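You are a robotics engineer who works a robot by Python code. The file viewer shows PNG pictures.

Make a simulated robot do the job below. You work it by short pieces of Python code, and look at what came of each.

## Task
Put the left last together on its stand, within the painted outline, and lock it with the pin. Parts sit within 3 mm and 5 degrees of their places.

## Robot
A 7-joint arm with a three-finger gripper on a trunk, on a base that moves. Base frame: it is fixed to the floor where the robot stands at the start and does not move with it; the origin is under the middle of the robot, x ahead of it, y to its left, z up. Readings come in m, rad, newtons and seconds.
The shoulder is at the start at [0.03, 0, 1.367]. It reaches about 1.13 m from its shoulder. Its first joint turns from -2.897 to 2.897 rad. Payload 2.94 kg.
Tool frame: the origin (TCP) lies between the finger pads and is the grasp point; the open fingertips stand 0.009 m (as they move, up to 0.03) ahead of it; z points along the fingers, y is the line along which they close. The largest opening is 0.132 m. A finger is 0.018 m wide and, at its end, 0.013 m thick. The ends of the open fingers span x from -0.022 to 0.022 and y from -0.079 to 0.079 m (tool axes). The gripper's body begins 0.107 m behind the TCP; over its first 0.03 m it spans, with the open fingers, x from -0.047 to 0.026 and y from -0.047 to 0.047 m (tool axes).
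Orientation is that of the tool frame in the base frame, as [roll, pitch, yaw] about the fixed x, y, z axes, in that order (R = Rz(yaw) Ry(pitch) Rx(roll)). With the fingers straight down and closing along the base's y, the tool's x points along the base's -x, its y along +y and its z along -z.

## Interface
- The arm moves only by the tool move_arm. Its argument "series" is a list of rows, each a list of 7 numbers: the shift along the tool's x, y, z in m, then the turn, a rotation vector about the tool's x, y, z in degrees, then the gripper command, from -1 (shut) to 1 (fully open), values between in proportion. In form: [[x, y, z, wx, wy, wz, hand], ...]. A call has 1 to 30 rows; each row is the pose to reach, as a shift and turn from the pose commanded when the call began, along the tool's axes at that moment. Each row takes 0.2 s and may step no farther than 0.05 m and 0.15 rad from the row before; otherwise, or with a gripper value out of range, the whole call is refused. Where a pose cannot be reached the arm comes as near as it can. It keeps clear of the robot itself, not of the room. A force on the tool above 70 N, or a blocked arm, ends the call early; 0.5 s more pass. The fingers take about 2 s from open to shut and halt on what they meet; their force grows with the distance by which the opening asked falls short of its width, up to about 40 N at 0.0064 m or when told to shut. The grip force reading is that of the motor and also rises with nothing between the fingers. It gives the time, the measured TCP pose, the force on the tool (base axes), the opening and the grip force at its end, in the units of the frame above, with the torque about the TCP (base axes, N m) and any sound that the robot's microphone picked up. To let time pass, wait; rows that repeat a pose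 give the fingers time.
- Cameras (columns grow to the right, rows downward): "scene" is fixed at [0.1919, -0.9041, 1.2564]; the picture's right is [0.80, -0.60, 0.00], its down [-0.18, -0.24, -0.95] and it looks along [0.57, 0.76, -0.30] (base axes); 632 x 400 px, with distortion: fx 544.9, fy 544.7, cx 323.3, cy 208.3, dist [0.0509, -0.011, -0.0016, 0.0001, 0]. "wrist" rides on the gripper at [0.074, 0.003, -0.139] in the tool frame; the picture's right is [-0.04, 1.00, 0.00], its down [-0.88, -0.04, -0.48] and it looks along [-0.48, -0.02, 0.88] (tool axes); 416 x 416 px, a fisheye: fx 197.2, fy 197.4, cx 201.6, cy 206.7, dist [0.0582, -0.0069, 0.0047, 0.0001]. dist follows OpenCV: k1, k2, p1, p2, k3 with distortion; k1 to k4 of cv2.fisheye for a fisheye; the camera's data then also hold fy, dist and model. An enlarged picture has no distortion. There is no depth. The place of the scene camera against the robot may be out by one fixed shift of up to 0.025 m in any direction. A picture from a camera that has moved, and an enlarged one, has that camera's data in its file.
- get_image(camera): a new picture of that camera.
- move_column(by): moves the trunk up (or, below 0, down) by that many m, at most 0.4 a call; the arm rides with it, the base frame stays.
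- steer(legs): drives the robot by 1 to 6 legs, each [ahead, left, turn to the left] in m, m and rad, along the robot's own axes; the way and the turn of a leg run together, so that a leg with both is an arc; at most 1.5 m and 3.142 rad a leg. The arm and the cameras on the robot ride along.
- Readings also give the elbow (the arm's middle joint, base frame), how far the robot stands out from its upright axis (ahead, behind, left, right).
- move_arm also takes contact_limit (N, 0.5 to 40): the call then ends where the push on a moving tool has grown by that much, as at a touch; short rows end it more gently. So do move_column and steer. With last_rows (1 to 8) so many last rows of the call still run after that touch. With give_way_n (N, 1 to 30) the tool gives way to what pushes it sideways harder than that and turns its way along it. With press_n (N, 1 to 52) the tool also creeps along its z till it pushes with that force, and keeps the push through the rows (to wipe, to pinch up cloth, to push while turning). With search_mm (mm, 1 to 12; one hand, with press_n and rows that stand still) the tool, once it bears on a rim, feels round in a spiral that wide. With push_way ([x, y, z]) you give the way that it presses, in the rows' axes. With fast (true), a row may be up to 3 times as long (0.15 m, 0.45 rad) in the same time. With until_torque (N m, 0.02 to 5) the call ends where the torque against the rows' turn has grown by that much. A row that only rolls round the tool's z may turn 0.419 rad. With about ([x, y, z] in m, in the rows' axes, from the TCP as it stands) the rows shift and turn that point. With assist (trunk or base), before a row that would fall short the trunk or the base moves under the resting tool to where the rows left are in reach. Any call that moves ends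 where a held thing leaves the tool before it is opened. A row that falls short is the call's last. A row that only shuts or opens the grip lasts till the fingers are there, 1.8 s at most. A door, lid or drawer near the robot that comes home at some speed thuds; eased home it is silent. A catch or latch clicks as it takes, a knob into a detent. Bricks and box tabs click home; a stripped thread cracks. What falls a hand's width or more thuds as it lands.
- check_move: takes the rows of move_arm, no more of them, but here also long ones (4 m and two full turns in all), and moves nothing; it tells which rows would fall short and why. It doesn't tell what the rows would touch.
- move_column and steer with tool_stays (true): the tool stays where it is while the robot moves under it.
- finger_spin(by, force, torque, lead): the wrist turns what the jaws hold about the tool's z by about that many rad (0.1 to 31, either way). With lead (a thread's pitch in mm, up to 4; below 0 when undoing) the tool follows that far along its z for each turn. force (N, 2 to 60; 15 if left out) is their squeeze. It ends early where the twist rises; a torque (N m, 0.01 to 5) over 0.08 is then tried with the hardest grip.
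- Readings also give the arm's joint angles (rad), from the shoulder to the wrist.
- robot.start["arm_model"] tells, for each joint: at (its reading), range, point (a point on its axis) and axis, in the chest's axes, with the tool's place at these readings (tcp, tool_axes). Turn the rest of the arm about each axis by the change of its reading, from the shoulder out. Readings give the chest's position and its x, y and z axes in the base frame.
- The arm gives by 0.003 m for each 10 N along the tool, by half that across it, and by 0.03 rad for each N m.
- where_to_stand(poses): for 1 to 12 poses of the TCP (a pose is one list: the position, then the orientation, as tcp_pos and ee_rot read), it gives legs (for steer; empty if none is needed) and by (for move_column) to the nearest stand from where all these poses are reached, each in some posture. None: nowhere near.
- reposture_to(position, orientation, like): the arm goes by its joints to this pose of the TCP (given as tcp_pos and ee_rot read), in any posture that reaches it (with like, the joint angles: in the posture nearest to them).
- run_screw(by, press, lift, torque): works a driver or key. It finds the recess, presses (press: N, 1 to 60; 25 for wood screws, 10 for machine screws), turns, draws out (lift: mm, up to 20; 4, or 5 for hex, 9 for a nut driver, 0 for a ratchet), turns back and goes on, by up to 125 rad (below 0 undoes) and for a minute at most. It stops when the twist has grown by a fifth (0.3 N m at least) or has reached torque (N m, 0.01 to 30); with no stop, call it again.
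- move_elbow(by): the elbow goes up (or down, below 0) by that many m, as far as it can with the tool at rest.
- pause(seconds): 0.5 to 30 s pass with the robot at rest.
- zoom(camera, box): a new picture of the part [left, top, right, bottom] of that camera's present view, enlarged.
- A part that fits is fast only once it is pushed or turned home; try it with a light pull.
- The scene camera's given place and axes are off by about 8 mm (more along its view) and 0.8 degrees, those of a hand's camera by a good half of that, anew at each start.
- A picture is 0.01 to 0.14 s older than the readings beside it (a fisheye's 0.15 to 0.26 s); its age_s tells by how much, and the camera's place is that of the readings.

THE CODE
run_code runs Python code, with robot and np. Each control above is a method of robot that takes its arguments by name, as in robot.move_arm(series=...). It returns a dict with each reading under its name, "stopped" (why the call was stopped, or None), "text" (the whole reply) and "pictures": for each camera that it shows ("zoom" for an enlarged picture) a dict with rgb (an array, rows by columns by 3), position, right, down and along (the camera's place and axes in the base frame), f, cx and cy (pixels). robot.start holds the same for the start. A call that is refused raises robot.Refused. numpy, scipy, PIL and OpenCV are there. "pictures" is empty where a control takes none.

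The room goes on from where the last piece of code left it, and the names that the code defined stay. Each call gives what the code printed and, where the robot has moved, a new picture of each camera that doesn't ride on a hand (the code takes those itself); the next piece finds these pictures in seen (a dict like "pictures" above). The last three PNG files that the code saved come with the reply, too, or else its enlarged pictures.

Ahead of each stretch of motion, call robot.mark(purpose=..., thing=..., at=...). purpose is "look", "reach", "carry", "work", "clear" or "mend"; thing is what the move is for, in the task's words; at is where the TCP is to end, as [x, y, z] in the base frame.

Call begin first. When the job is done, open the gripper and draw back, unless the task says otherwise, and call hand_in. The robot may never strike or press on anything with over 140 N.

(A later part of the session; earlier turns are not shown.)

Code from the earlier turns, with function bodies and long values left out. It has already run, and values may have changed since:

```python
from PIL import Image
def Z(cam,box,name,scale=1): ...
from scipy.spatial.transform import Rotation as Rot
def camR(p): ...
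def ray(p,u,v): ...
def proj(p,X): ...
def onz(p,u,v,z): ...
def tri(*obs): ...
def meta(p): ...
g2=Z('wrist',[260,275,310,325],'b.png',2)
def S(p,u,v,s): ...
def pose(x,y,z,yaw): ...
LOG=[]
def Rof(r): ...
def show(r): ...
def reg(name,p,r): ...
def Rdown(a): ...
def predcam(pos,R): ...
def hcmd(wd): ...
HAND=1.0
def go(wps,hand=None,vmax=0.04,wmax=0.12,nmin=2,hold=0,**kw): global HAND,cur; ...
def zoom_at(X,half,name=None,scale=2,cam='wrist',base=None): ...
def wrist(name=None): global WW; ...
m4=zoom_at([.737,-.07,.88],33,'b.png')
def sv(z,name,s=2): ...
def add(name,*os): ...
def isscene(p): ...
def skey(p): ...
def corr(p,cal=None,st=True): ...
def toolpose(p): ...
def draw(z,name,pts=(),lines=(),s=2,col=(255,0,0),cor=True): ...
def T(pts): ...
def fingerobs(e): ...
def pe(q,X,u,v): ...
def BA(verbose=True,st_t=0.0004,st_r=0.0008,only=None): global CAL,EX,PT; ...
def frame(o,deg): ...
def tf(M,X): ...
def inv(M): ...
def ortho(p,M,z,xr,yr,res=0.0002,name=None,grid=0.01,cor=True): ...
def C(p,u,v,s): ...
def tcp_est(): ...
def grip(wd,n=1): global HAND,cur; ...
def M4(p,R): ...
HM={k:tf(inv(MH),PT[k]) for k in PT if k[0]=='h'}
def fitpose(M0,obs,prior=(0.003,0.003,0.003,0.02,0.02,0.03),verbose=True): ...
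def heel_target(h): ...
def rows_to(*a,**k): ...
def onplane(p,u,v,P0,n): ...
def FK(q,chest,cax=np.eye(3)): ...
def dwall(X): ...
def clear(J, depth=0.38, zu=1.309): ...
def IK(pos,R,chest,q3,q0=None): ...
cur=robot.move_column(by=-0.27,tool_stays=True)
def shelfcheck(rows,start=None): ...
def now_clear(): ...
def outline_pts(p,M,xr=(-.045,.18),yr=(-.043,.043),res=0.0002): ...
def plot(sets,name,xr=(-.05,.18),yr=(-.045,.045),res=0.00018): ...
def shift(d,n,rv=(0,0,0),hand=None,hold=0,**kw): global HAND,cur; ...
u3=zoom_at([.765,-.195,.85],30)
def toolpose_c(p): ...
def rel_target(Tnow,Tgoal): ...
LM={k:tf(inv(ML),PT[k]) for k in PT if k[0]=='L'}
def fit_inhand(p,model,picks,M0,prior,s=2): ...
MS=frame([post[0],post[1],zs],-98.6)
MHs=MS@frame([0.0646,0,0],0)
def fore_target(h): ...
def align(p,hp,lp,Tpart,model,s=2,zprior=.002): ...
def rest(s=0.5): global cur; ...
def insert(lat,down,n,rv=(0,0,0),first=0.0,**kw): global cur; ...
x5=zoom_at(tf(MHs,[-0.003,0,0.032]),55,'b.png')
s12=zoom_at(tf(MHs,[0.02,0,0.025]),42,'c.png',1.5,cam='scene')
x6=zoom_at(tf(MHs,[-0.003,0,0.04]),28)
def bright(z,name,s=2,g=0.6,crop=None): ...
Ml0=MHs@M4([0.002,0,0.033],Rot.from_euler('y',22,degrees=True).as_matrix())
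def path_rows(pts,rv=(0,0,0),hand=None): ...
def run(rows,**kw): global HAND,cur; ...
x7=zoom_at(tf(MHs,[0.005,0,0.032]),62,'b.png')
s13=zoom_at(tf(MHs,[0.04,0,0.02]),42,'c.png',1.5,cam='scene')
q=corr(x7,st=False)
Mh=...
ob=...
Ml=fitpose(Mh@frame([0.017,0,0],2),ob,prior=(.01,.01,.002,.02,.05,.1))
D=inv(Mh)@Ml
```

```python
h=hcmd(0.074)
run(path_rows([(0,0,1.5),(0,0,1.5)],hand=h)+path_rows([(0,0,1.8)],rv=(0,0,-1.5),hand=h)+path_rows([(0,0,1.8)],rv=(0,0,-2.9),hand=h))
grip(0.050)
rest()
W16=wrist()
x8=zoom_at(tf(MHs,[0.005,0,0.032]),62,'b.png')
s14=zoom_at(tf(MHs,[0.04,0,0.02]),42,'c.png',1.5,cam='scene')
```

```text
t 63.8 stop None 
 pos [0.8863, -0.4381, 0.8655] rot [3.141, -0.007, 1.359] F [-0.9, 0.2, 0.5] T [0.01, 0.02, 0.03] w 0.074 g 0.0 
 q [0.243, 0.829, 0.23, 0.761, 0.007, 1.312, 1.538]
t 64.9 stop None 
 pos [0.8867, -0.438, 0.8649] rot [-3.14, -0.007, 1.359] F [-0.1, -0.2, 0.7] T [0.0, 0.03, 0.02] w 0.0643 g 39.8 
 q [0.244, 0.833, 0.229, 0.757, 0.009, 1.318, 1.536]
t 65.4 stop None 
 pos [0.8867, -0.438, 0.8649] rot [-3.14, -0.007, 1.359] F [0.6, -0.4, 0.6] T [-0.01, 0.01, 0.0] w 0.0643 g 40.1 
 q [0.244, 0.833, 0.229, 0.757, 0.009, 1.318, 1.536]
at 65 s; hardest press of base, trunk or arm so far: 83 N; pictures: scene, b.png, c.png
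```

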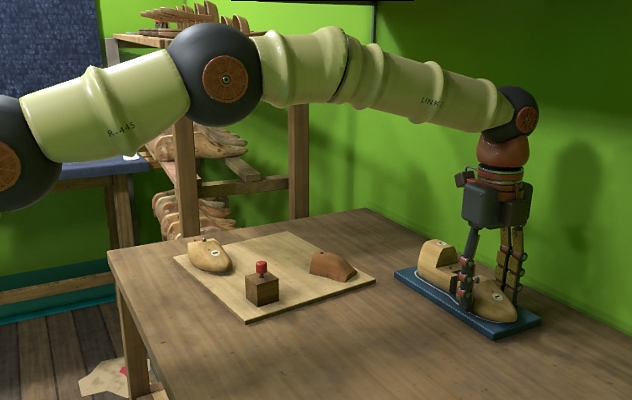

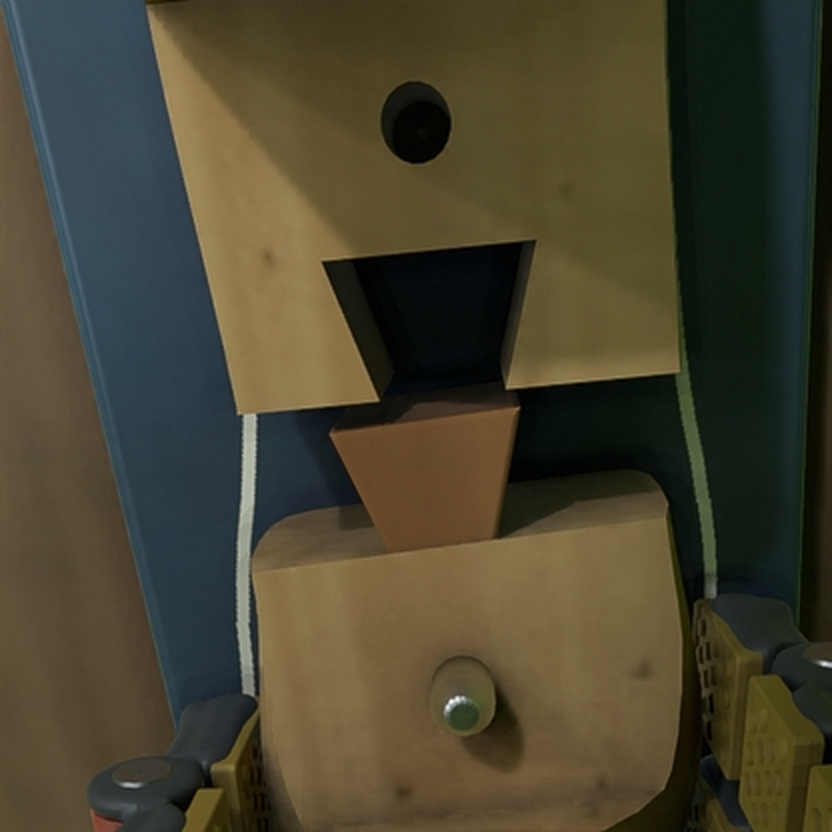

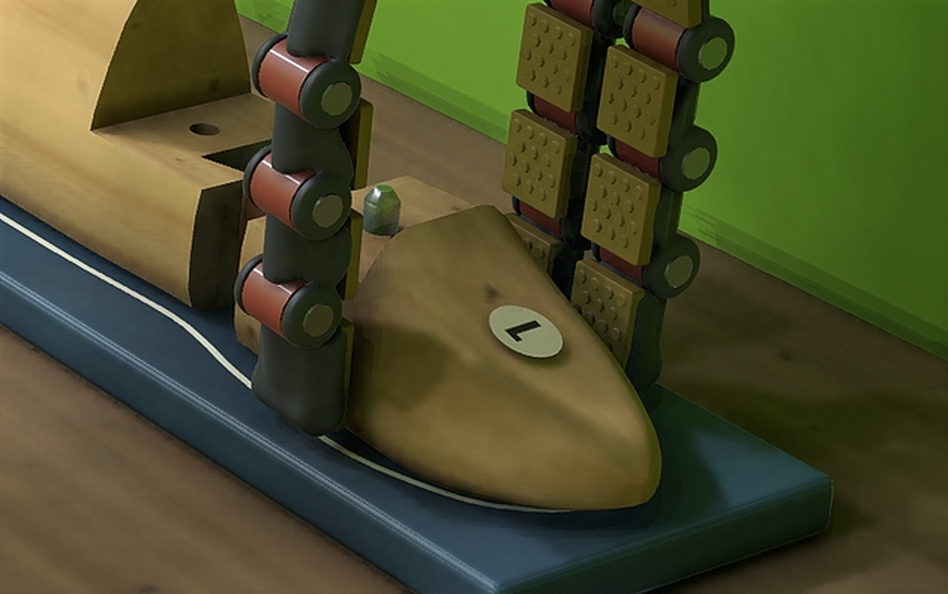

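```python
q=corr(x8,st=False)
hp8=[('hole2',416,122),('hB2',322,261),('hA2',537,239),('hc2',237,415),('hc1',680,373),('hB',380,401),('hA',507,390)]
Mh=fitpose(MHs,[(q,*S(x8,u,v,2)[1:],HM[k]) for k,u,v in hp8],prior=(.004,.004,.002,.002,.002,.03))
lp8=[('L t1',330,433),('L t2',520,405),('L c1',252,573),('L c2',668,516),('L dowel',462,714)]
ob=[(q,*S(x8,u,v,2)[1:],LM[k]) for k,u,v in lp8]
Ml=fitpose(Mh@frame([0.016,-.001,0],2),ob,prior=(.01,.01,.0001,.001,.001,.1))
D=inv(Mh)@Ml;print('part in heel frame mm',D[:3,3]*1000,'deg',Rot.from_matrix(D[:3,:3]).as_euler('xyz',degrees=True))
for u,v in [(305,512),(360,504),(510,483),(615,470)]:
    print('sole edge',tf(inv(Ml),onplane(q,*S(x8,u,v,2)[1:],Ml[:3,3],Ml[:3,2]))*1000)
for k,u,v in lp8: print(k,LM[k]*1000,tf(inv(Ml),onplane(q,*S(x8,u,v,2)[1:],tf(Ml,LM[k]),Ml[:3,2]))*1000)
for k,u,v in hp8: print(k,HM[k]*1000,tf(inv(Mh),onplane(q,*S(x8,u,v,2)[1:],tf(Mh,HM[k]),Mh[:3,2]))*1000)
Tt=M4(*toolpose(x8));TL2=inv(Tt)@Ml;print(TL2[:3])
```

```text
delta mm [ 0.63  0.6  -1.38] deg [-0.01  0.   -0.33] res [ 0.4  0.2  0.4  0.4 -0.3  0.5 -0.5 -0.2  1.4 -0.6  0.2 -0.1 -1.7 -0.3]
delta mm [ 0.87 -0.65 -0.  ] deg [-0.  -0.   0.6] res [ 0.1 -0.2 -0.1 -0.2  0.3 -0.2 -0.3 -0.2 -0.1  0.8]
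part in heel frame mm [16.8942 -1.6201 -0.0026] deg [-0.0009 -0.0005  2.6041]
sole edge [  0.0317 -21.0742  -0.    ]
sole edge [ -0.0107 -12.9431  -0.    ]
sole edge [-0.0111  8.9649  0.    ]
sole edge [ 0.2237 24.0737  0.    ]
L t1 [-14.4456 -10.922   31.3155] [-14.4116 -10.9557  31.3155]
L t2 [-14.5184  10.922   31.3221] [-14.4794  10.94    31.3221]
L c1 [  0.     -23.2242  32.    ] [  0.0422 -23.3075  32.    ]
L c2 [ 0.     26.7182 31.9298] [ 0.0605 26.7749 31.9298]
L dowel [17.717  -0.1959 41.9983] [17.5364 -0.1542 41.9983]
hole2 [-26.0674   0.1487  32.    ] [-26.1051   0.0686  32.    ]
hB2 [-14.4178 -11.2807  32.    ] [-14.4972 -11.3492  32.    ]
hA2 [-14.4297  11.5303  32.    ] [-14.5209  11.6087  32.    ]
hc2 [ -0.0164 -23.3937  32.    ] [  0.0327 -23.2973  32.    ]
hc1 [-0.0014 26.9206 32.    ] [ 0.0911 26.6114 32.    ]
hB [-0.0117 -6.9663 32.    ] [ 0.0052 -7.0154 32.    ]
hA [ 0.0389  6.9296 32.    ] [ 0.1311  7.2955 32.    ]
[[-0.9948  0.1012  0.0071  0.0378]
 [ 0.1012  0.9949 -0.0018 -0.0037]
 [-0.0073 -0.0011 -1.      0.0242]]
at 65 s; hardest press of base, trunk or arm so far: 83 N; pictures: none, as the robot has not moved
```

```python
robot.mark(purpose='carry',thing='forepart of the left last into the dovetail of the heel',at=list(map(float,(MHs@inv(TL2))[:3,3])))
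def part_wp(Mh,Tt,Tp,x,y,z,yaw=0):
    return rel_target(Tt,Mh@frame(np.array([x,y,z])/1000,yaw)@inv(Tp))
wps=[part_wp(Mh,Tt,TL2,*a) for a in [(17.5,-1.6,6,2.6),(18,-1.2,20,2),(17,-.6,34,1),(12,-.2,39,.3),(5,0.1,38,0),(1.8,0.1,35.5,0)]]
def rows_wp(wps,hand=None):
    p0=np.array(cur['tcp_pos']);R0=Rof(cur);h=HAND if hand is None else hand
    return [[*map(float,R0.T@(p-p0)),*map(float,np.degrees(Rot.from_matrix(R0.T@R).as_rotvec())),h] for p,R in wps]
rows=rows_wp(wps);run(rows+rows[-1:]*2)
W17=wrist()
x9=zoom_at(tf(MHs,[-0.008,0,0.05]),42,'b.png')
```

```text
t 67.1 stop None 
 pos [0.8876, -0.4238, 0.9006] rot [-3.136, -0.009, 1.315] F [-0.6, -0.1, -0.4] T [-0.03, -0.02, 0.04] w 0.0643 g 40.3 
 q [0.225, 0.822, 0.197, 0.742, 0.009, 1.379, 1.6]
at 67 s; hardest press of base, trunk or arm so far: 83 N; pictures: scene, b.png
```

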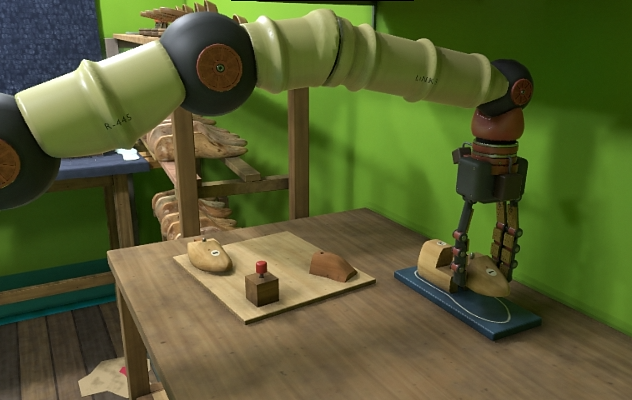

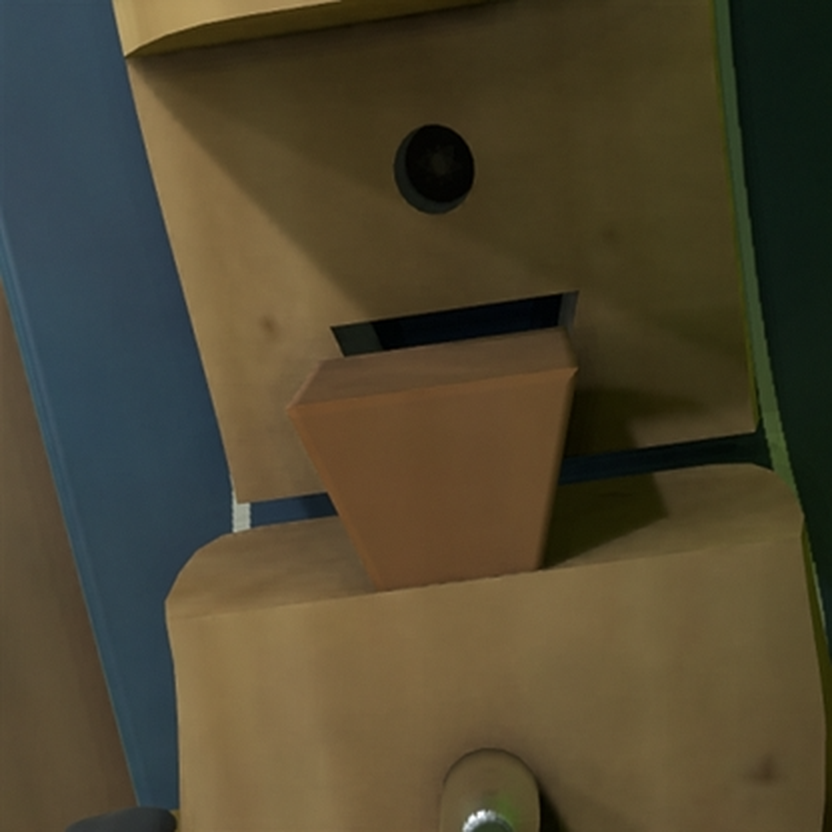

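```python
for k,u,v in hp8: HM[k]=tf(inv(Mh),onplane(q,*S(x8,u,v,2)[1:],tf(Mh,HM[k]),Mh[:3,2]))*0.5+0.5*HM[k]
def align2(p,hp,lp,Tpart,model,s=2):
    q=corr(p,st=False);Tt=M4(*toolpose(p))
    Mh=fitpose(MHs,[(q,*S(p,u,v,s)[1:],HM[k]) for k,u,v in hp],prior=(.004,.004,.002,.002,.002,.03))
    Ml=fitpose(Tt@Tpart,[(q,*S(p,u,v,s)[1:],model[k]) for k,u,v in lp],prior=(.001,.001,.0003,.003,.003,.01))
    D=inv(Mh)@Ml;print('part in heel frame mm',D[:3,3]*1000,'deg',np.degrees(Rot.from_matrix(D[:3,:3]).as_rotvec()))
    return Mh,Ml,Tt
Mh,Ml,Tt=align2(x9,[('hole2',434.5,169),('k1',268,325),('hB2',330,327),('hA2',579,290),('hc2',236,504),('hc1',759,430),('sl',126,57)],[('L t1',286,410),('L t2',578,367),('L c1',169,624),('L c2',804,536)],TL2,LM)
q=corr(x9,st=False)
for u,v in [(250,530),(335,516),(565,484),(720,464)]:
    print(tf(inv(Mh),onplane(q,*S(x9,u,v,2)[1:],Ml[:3,3],Ml[:3,2]))*1000)
```

```text
delta mm [0.33 0.69 0.18] deg [ 0.01  0.   -0.14] res [-0.1 -0.6  0.3 -0.2  0.6 -0.1  0.1 -0.2 -0.1  0.5 -0.6  0.4 -0.2  0.2]
delta mm [0.18 0.02 0.24] deg [0.   0.01 0.08] res [ 0.7  0.  -0.4 -0.1  0.1 -0.  -0.4 -0. ]
part in heel frame mm [ 2.0564 -1.0553 34.4657] deg [-0.1333  0.076  -0.0667]
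[  2.0012 -22.0237  34.5146]
[  1.8293 -13.7744  34.4956]
[ 1.904   8.1883 34.4444]
[ 2.0952 22.7797 34.4103]
at 67 s; hardest press of base, trunk or arm so far: 83 N; pictures: none, as the robot has not moved
```

```python
run(path_rows([(-0.8,1.15,-0.5),(-0.8,1.15,-2.3),(-0.8,1.15,-4.2),(-0.8,1.15,-4.2),(-0.8,1.15,-4.2)]),contact_limit=3)
W18=wrist()
x10=zoom_at(tf(MHs,[-0.008,0,0.05]),42,'b.png')
```

```text
t 68.3 stop None 
 pos [0.8896, -0.423, 0.8969] rot [3.139, -0.005, 1.313] F [0.6, 0.2, 0.2] T [-0.02, -0.01, 0.0] w 0.0643 g 39.5 
 q [0.223, 0.82, 0.204, 0.745, 0.007, 1.363, 1.602]
at 68 s; hardest press of base, trunk or arm so far: 83 N; pictures: scene, b.png
```

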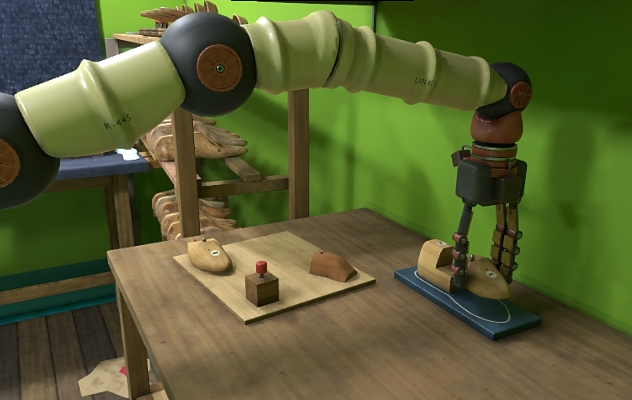

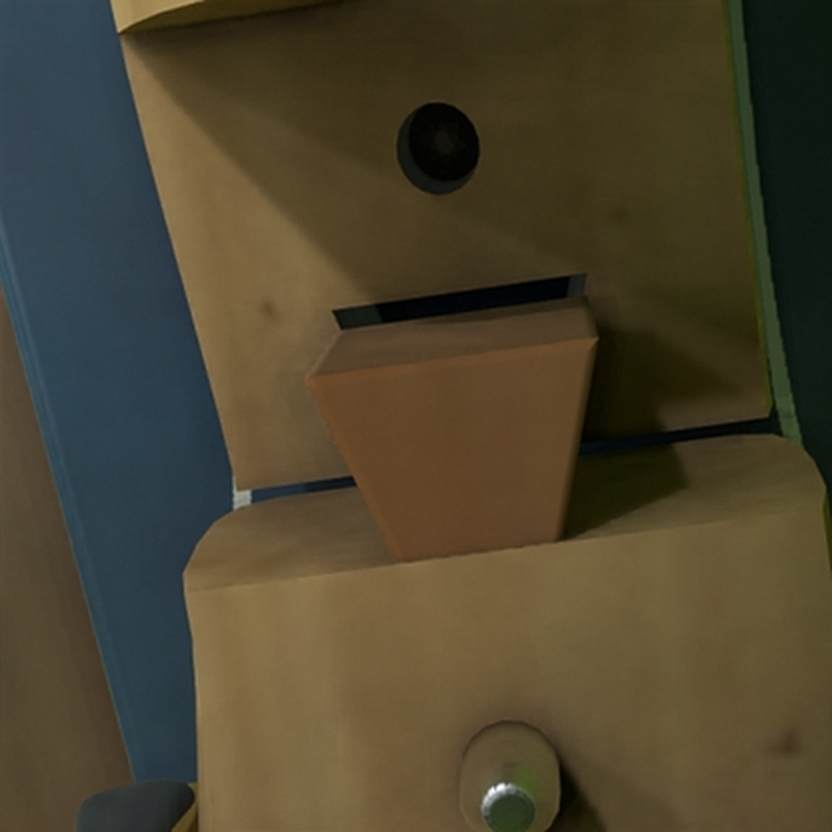

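```python
Mh,Ml,Tt=align2(x10,[('hole2',438.5,148),('k1',268,308),('hB2',332,311),('hA2',587,273),('hc2',236,491),('hc1',771,416),('sl',120,34)],[('L t1',305,381),('L t2',598,338),('L c1',187,594),('L c2',824,506),('L dowel',509,809)],TL2,LM)
q=corr(x10,st=False)
for u,v in [(255,503),(354,487),(581,455),(745,434)]:
    print(tf(inv(Mh),onplane(q,*S(x10,u,v,2)[1:],Ml[:3,3],Ml[:3,2]))*1000)
```

```text
delta mm [-0.42  1.63 -0.69] deg [ 0.01  0.01 -0.18] res [-0.2 -0.2  0.3  0.   0.4 -0.4  0.1 -0.3 -0.3  0.7 -0.3  0.2  0.1  0. ]
delta mm [ 0.2  -0.04 -0.29] deg [-0.02  0.    0.08] res [ 0.7 -0.7 -0.6 -0.9  0.3  0.  -0.3 -0.1 -0.2  1.8]
part in heel frame mm [ 1.5251  0.234  30.2163] deg [ 0.191  -0.0806 -0.0067]
[  1.5802 -22.0586  30.1421]
[  1.3985 -12.4824  30.1737]
[ 1.4113  9.1341 30.2458]
[ 1.6114 24.5241 30.2974]
at 68 s; hardest press of base, trunk or arm so far: 83 N; pictures: none, as the robot has not moved
```

```python
run(path_rows([(-1.3,-0.12,-0.3),(-1.3,-0.12,-1.5),(-1.3,-0.12,-3.5),(-1.3,-0.12,-5.5),(-1.3,-0.12,-7.5),(-1.3,-0.12,-9.5),(-1.3,-0.12,-9.5)]),contact_limit=3.5)
W19=wrist()
x11=zoom_at(tf(MHs,[-0.008,0,0.045]),42,'b.png')
```

```text
t 70.0 stop None 
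 pos [0.8899, -0.4212, 0.8854] rot [3.139, -0.005, 1.313] F [0.4, 0.8, -1.1] T [-0.01, 0.03, 0.02] w 0.0643 g 39.8 
 q [0.222, 0.82, 0.213, 0.754, 0.005, 1.346, 1.604]
at 70 s; hardest press of base, trunk or arm so far: 83 N; pictures: scene, b.png
```

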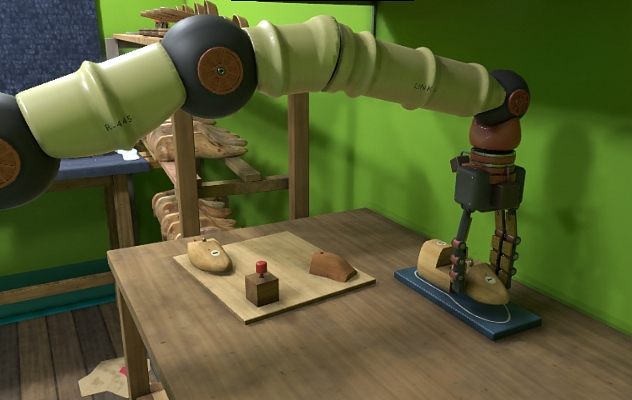

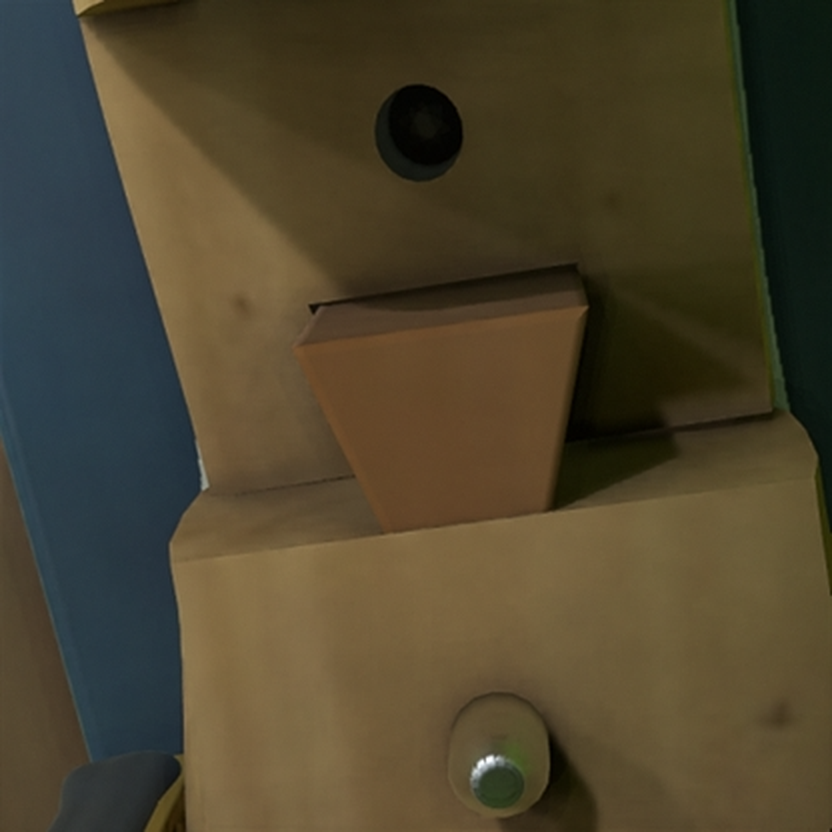

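```python
run(path_rows([(0,0,-3.3*(i+1)) for i in range(7)]+[(0,0,-23.1)]),contact_limit=6)
print(cur['text'])
W20=wrist()
x12=zoom_at(tf(MHs,[-0.002,0,0.032]),55,'b.png')
s15=zoom_at(tf(MHs,[0.02,0,0.02]),45,'c.png',1.5,cam='scene')
```

```text
t 71.8 stop None 
 pos [0.8884, -0.4214, 0.8661] rot [3.139, -0.005, 1.313] F [0.8, 0.6, 2.3] T [-0.01, 0.06, 0.02] w 0.0643 g 39.7 
 q [0.222, 0.82, 0.234, 0.773, 0.007, 1.304, 1.604]
time_s: 71.8
tcp_pos: [0.8884, -0.4214, 0.8661]
ee_rot: [3.139, -0.005, 1.313]
contact_force: [0.8, 0.6, 2.3]
ft_torque: [-0.01, 0.06, 0.02]
width: 0.0643
grip_force: 39.7
joint angles: [0.222, 0.82, 0.234, 0.773, 0.007, 1.304, 1.604]
elbow: [0.4795, -0.3298, 1.2034]
joints allow a turn about the tool's z of: [1.396, -4.538]
trunk travel left (down, up): [-0.041, 0.499]
robot x, y, heading: [0.0842, -0.2473, -0.006]
stands out: [0.863, 0.284, 0.27, 0.27]
chest position: [0.0893, -0.2488, 0.9768]
chest axes: [[1.0, 0.0, -0.0065], [0.0, 1.0, 0.0004], [0.0065, -0.0004, 1.0]]
hardest press of base, trunk or arm so far: 83 N
stops so far: 1
at 72 s; hardest press of base, trunk or arm so far: 83 N; pictures: scene, b.png, c.png
```

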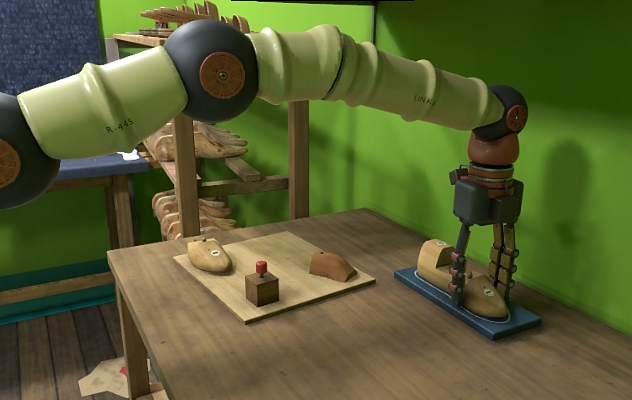

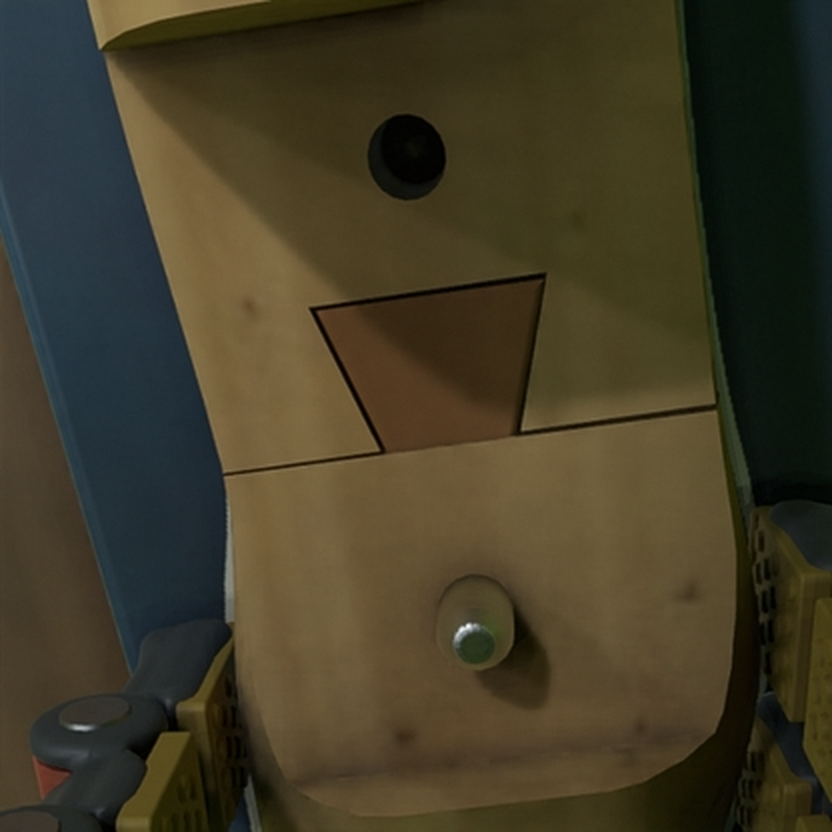

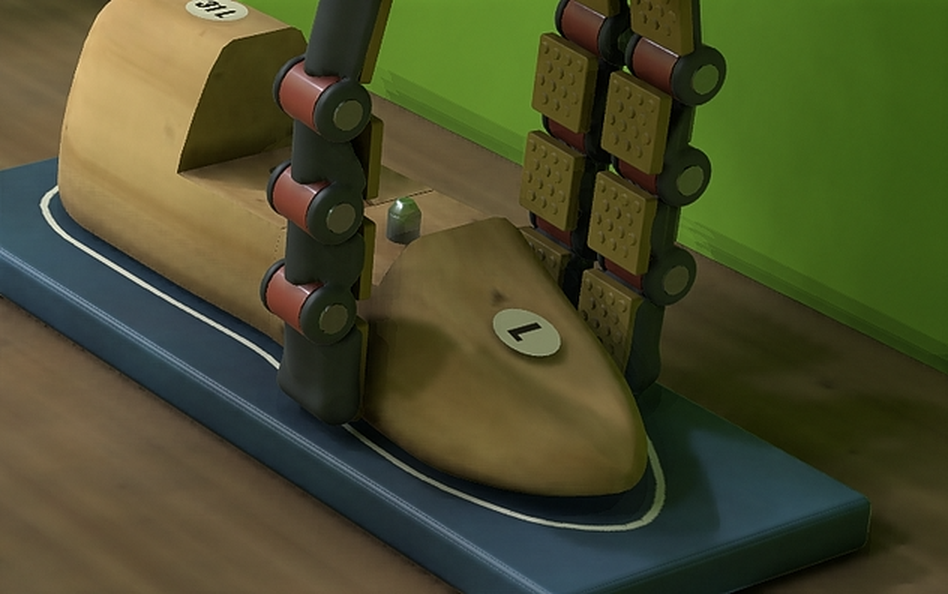

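```python
add('block bl',S(u3,217,121,2));add('block hole',S(u3,409.5,358,2))
br=onz(*C(u3,589,35,2),PT['block bl'][2]);d=br-PT['block bl'];angB=np.degrees(np.arctan2(d[1],d[0]))-90;print(br,np.linalg.norm(d),angB)
MB=frame((br+PT['block bl'])/2,angB)@frame([0.0378,0,0],0)
for k in ['block bl','block fl','block hole']: print(k,tf(inv(MB),PT[k])*1000)
GB=tf(MB,[-0.014,0.001,0.025]);print(GB)
robot.mark(purpose='clear',thing='forepart',at=[0.885,-0.42,0.912])
run(path_rows([(0,0,0)],hand=hcmd(0.078)))
robot.mark(purpose='reach',thing='instep block of the left last',at=list(map(float,GB)))
p0=np.array(cur['tcp_pos'])
wp=[(p0+[0,0,0.035],Rof(cur)),(p0+[-0.012,0,0.054],Rdown(78)),([0.805,-0.385,0.92],Rdown(88)),(GB+[0,0,0.05],Rdown(angB+180+2.5))]
rows=rows_to(wp,vmax=0.028);print(len(rows),shelfcheck(rows));ck=robot.check_move(series=rows)['text'];print(ck)
print(np.array([p0+Rof(cur)@np.array(r[:3]) for r in rows]))
```

```text
[ 0.7841 -0.1505  0.8364] 0.04994112894349275 -68.4068097477349
block bl [-37.8    -24.9706   0.    ]
block fl [ 35.1707 -24.1817   0.0347]
block hole [-26.3317  -0.243   33.6028]
[ 0.7706 -0.1815  0.8614]
t 72.5 stop None 
 pos [0.8897, -0.4217, 0.8632] rot [3.141, -0.005, 1.313] F [-0.5, 0.2, 0.6] T [0.0, -0.03, -0.03] w 0.0782 g 0.5 
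 q [0.222, 0.826, 0.234, 0.77, 0.007, 1.306, 1.604]
15 [np.float64(0.09), np.float64(0.071)]
every row is in reach
[[ 0.8897 -0.4217  0.8722]
 [ 0.8889 -0.4217  0.8903]
 [ 0.8775 -0.4202  0.9127]
 [ 0.8548 -0.4101  0.9181]
 [ 0.8317 -0.3985  0.919 ]
 [ 0.81   -0.3848  0.9197]
 [ 0.801  -0.361   0.919 ]
 [ 0.7966 -0.3356  0.9179]
 [ 0.7923 -0.3101  0.9168]
 [ 0.788  -0.2846  0.9158]
 [ 0.7837 -0.2592  0.9147]
 [ 0.7794 -0.2337  0.9136]
 [ 0.7751 -0.2082  0.9125]
 [ 0.7721 -0.1904  0.9118]
 [ 0.7706 -0.1815  0.9114]]
at 73 s; hardest press of base, trunk or arm so far: 83 N; pictures: scene
```

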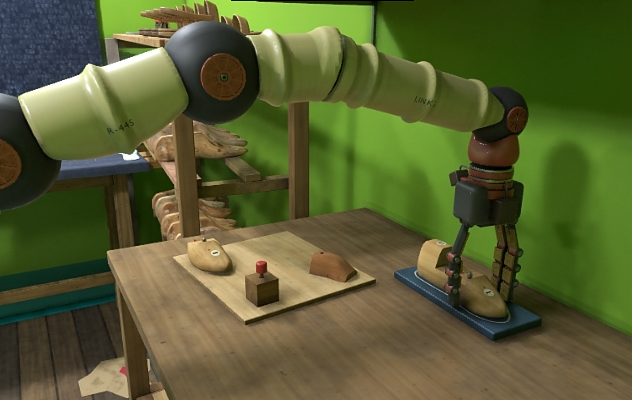

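```python
go(wp,vmax=0.028,hand=hcmd(0.072),hold=1);now_clear()
W21=wrist('a.png');R21=cur
y1=zoom_at(tf(MB,[-0.005,0,0.015]),45,'b.png')
y2=zoom_at([.617,-.206,.885],28)
y3=zoom_at(tf(MHs,[0,0,0.03]),35)
s16=zoom_at(tf(MHs,[0.005,0,0.025]),45,'c.png',1.5,cam='scene')
```

```text
t 76.8 stop None 
 pos [0.7695, -0.1811, 0.9125] rot [-3.142, -0.004, 1.992] F [1.2, 0.9, 0.5] T [0.01, 0.0, -0.02] w 0.0714 g 0.0 
 q [-0.099, 0.356, 0.408, 1.234, 0.005, 1.138, 1.246]
shelf clearance of axis 0.107 chest z 0.9767
at 77 s; hardest press of base, trunk or arm so far: 83 N; pictures: scene, a.png, b.png, c.png
```

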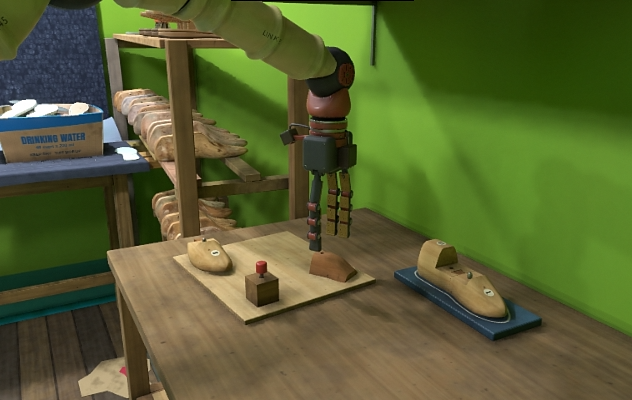

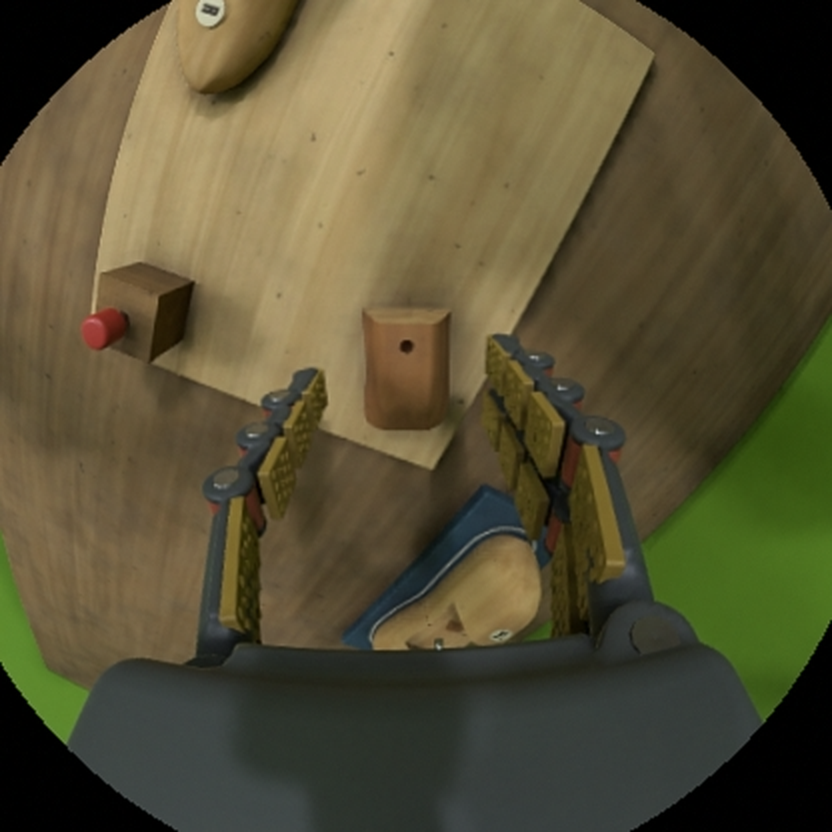

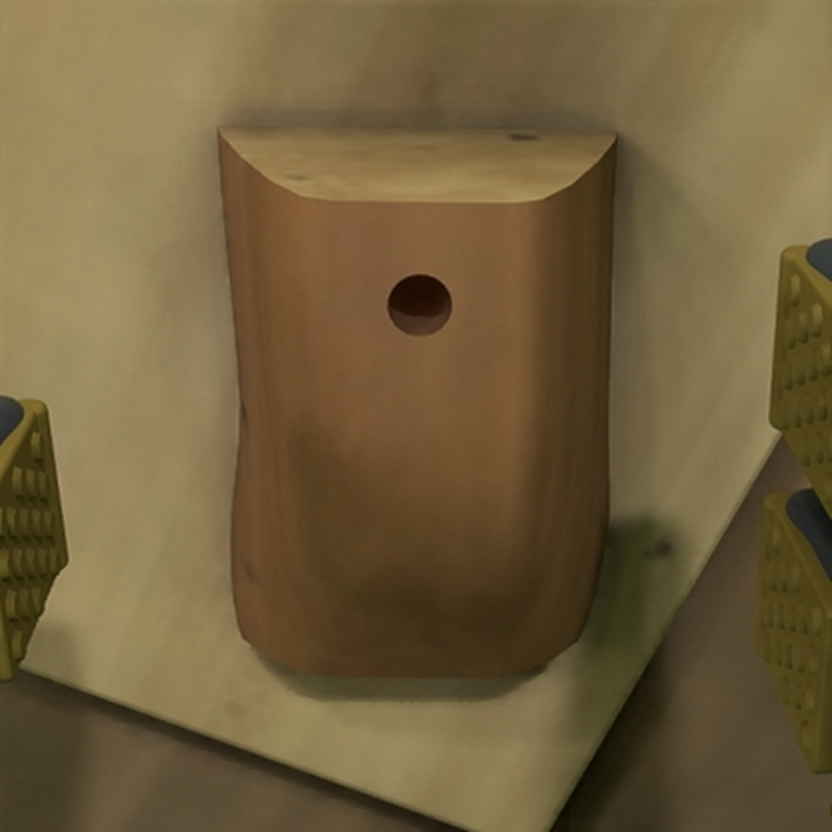

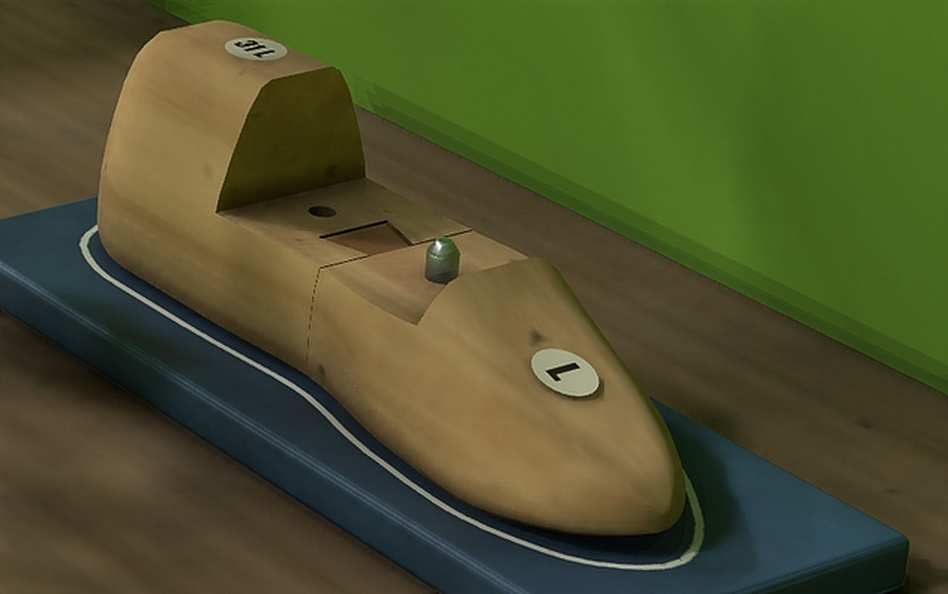

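```python
add('block bl',S(y1,218,127,2));add('block br',S(y1,618,133,2),S(u3,589,35,2));add('block hole',S(y1,420,305,2))
BA(st_t=0.0007,st_r=0.0018,only=['block','cube top'])
d=PT['block br']-PT['block bl'];angB=np.degrees(np.arctan2(d[1],d[0]))-90;print(np.linalg.norm(d),angB)
MB=frame((PT['block br']+PT['block bl'])/2,angB)@frame([0.0378,0,0],0)
BM={k:tf(inv(MB),PT[k]) for k in PT if k.startswith('block')};print(BM)
for u,v in [(300,197),(335,202),(520,203),(550,197),(575,184)]: print(tf(inv(MB),onplane(*C(y1,u,v,2),tf(MB,[-.0378,0,0]),MB[:3,0]))*1000)
ortho(y1,MB,0,(-.045,.045),(-.035,.035),0.00012,'a.png');sv(y2,'b.png')
sp=zoom_at([.617,-.206,.885],22,'c.png',1.5,cam='scene')
```

```text
res hc1 [ 0.7092 -0.1343  1.1387] [ 1.7 -0. ]
rms 0.5473926869225958
w [-0.0028  0.0032 -0.0012  0.      0.0095 -0.0054 -0.0013] 
 sd [0.0003 0.001  0.0018 0.0016 0.0015 0.0013 0.0021]
s [ 0.0169  0.0015  0.0128 -0.005   0.0042 -0.0072  0.0003] 
 sd [0.0015 0.0026 0.0036 0.0019 0.0017 0.0016 0.0029]
ex [ 0.0424  0.0164  0.0437 -0.0072  0.0088  0.013   0.0102  0.055  -0.0114  0.0557 -0.0374]
[ 0.1313 -0.3274  1.2768] [-0.0022 -0.0008 -0.0006  0.002   0.0004  0.0002]
[ 0.2126 -0.5761  1.2765] [-0.      0.0001  0.      0.0004  0.      0.0005]
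[ 0.5358 -0.2691  1.2009] [-0.     -0.0001  0.0002 -0.0005 -0.0001  0.0008]
[ 0.7092 -0.1343  1.1387] [-0.0001 -0.0001 -0.0004 -0.001  -0.0007 -0.0012]
[ 0.72   -0.1159  1.0054] [-0.0001 -0.001   0.0014 -0.      0.0009  0.0006]
[ 0.7415 -0.113   1.0524] [-0.0005  0.0014 -0.0005  0.0015  0.0006  0.    ]
[0.7719 0.0555 1.0528] [ 0.0007  0.0001 -0.0001 -0.     -0.0006 -0.0001]
cube top near [ 0.5972 -0.2252  0.8759]
cube top left [ 0.5983 -0.1857  0.8755]
cube top right [ 0.6364 -0.2265  0.8757]
cube top far [ 0.6377 -0.1869  0.8759]
block hole [ 0.765  -0.1707  0.8701]
block bl [ 0.7378 -0.1691  0.8364]
block fl [ 0.7654 -0.2367  0.8365]
block br [ 0.7841 -0.1512  0.8362]
0.04965447244712836 -68.84530787511973
{'block hole': array([-0.0265, -0.    ,  0.0338]), 'block bl': array([-0.0378, -0.0248,  0.0001]), 'block fl': array([ 0.0352, -0.0235,  0.0002]), 'block br': array([-0.0378,  0.0248, -0.0001])}
[-37.8    -13.209   32.0276]
[-37.8     -9.3816  33.8158]
[-37.8     10.4792  33.0947]
[-37.8     13.9161  30.479 ]
[-37.8     17.1604  24.8454]
at 77 s; hardest press of base, trunk or arm so far: 83 N; pictures: a.png, b.png, c.png
```

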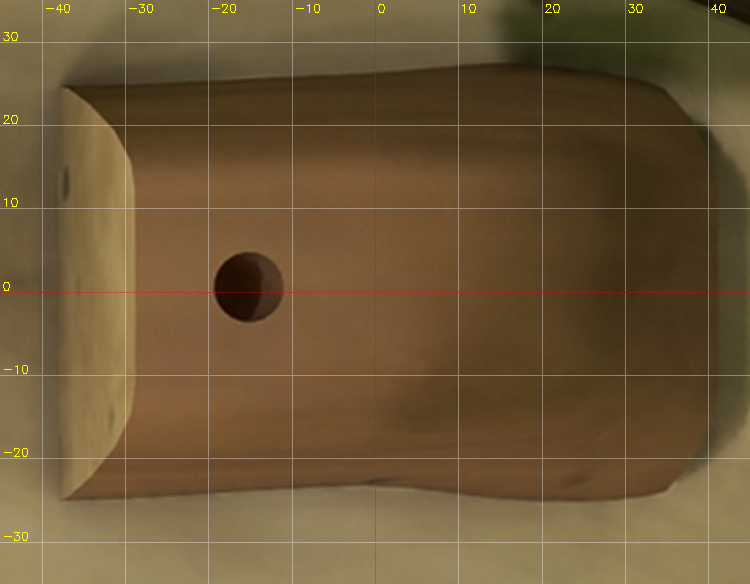

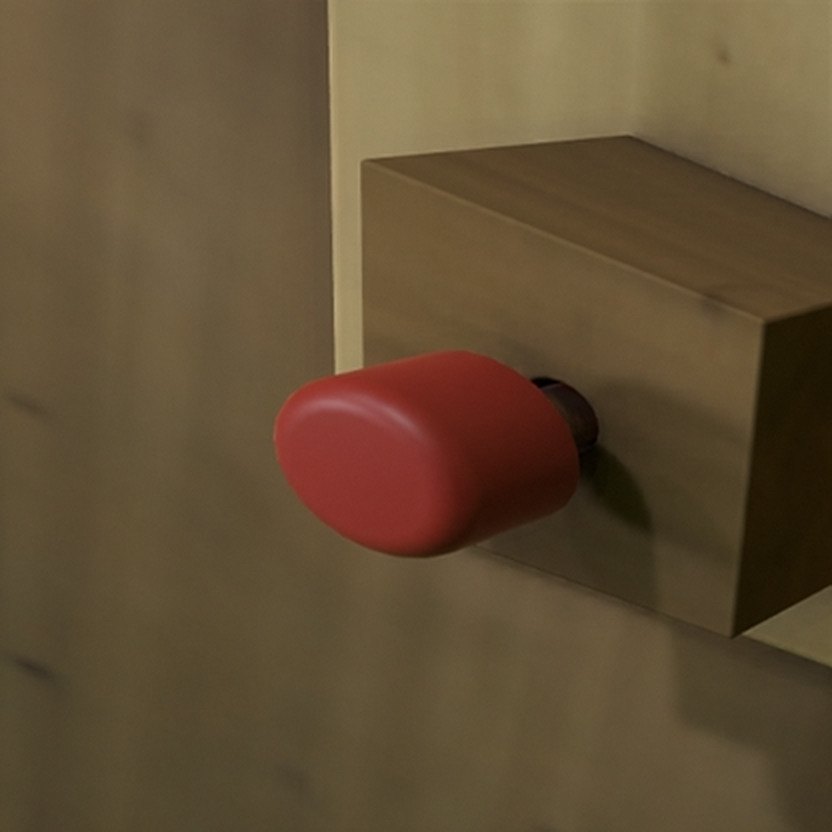

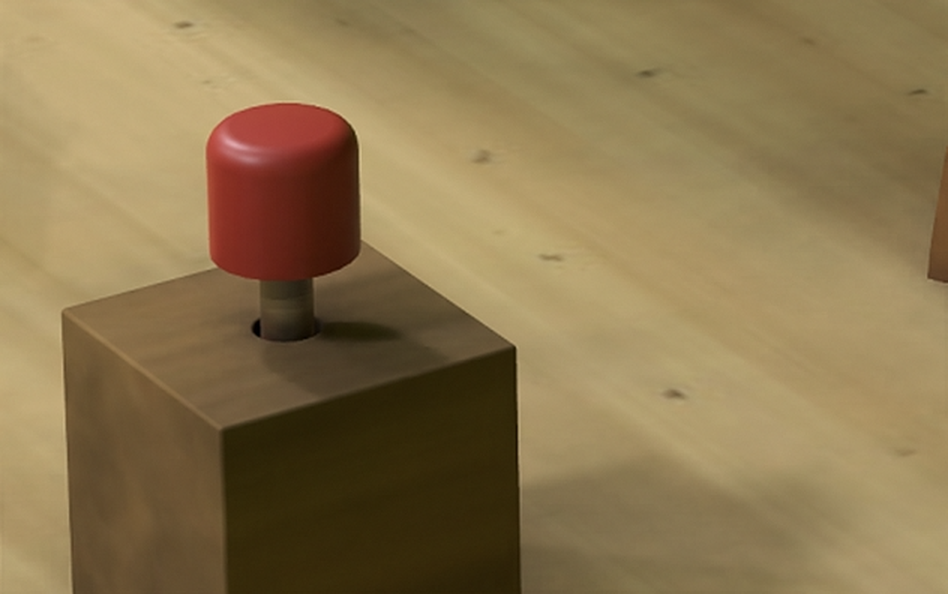

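```python
MB=MB@frame([-0.00045,0,0],0);BM={k:tf(inv(MB),PT[k]) for k in PT if k.startswith('block')}
GB=tf(MB,[-0.015,0.0009,0.0255])
pg,Rg=rel_target(M4(*toolpose_c(W21)),M4(GB,Rdown(angB+180+2.4)));print(GB,pg)
go([(pg,Rg)],hand=hcmd(0.064),vmax=0.016)
W22=wrist()
y4=zoom_at(tf(MB,[-0.015,0,0.02]),58,'a.png')
s17=zoom_at(GB,28,'c.png',1.5,cam='scene')
```

```text
[ 0.7699 -0.1807  0.8618] [ 0.7716 -0.1813  0.8624]
t 78.3 stop None 
 pos [0.7722, -0.1804, 0.8628] rot [-3.14, 0.004, 1.981] F [0.0, 0.6, -0.1] T [-0.01, 0.02, 0.0] w 0.0643 g 0.1 
 q [-0.101, 0.389, 0.449, 1.25, -0.003, 1.047, 1.262]
at 78 s; hardest press of base, trunk or arm so far: 83 N; pictures: scene, a.png, c.png
```

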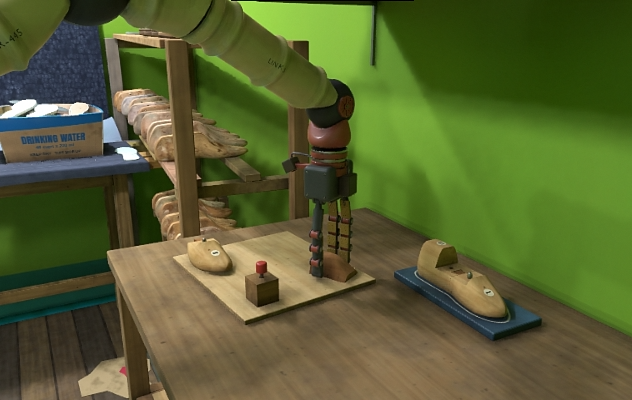

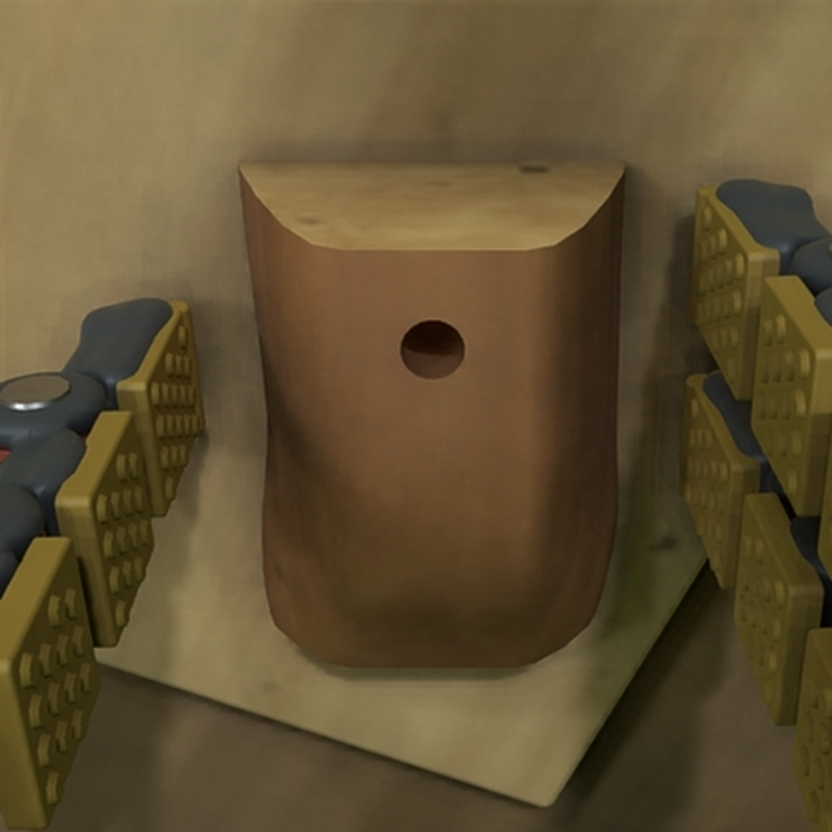

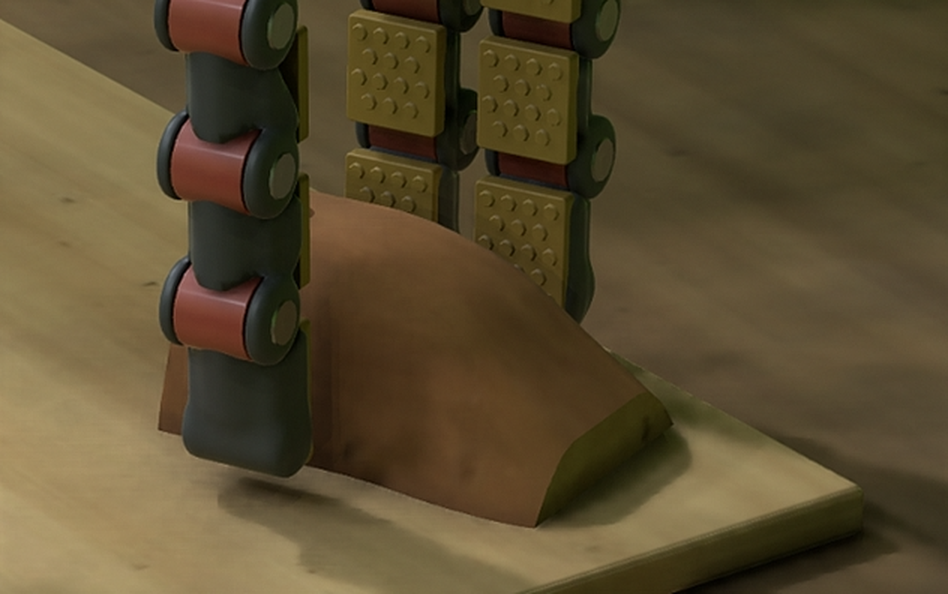

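```python
grip(0.038,2)
W23=wrist()
y5=zoom_at(tf(MB,[-0.015,0,0.02]),58,'a.png')
s18=zoom_at(GB,28,'c.png',1.5,cam='scene')
```

```text
t 79.7 stop None 
 pos [0.7723, -0.1807, 0.8631] rot [-3.139, 0.005, 1.985] F [-0.1, 0.6, 0.2] T [0.0, -0.05, 0.03] w 0.0475 g 33.1 
 q [-0.103, 0.387, 0.449, 1.251, -0.003, 1.049, 1.262]
at 80 s; hardest press of base, trunk or arm so far: 83 N; pictures: scene, a.png, c.png
```

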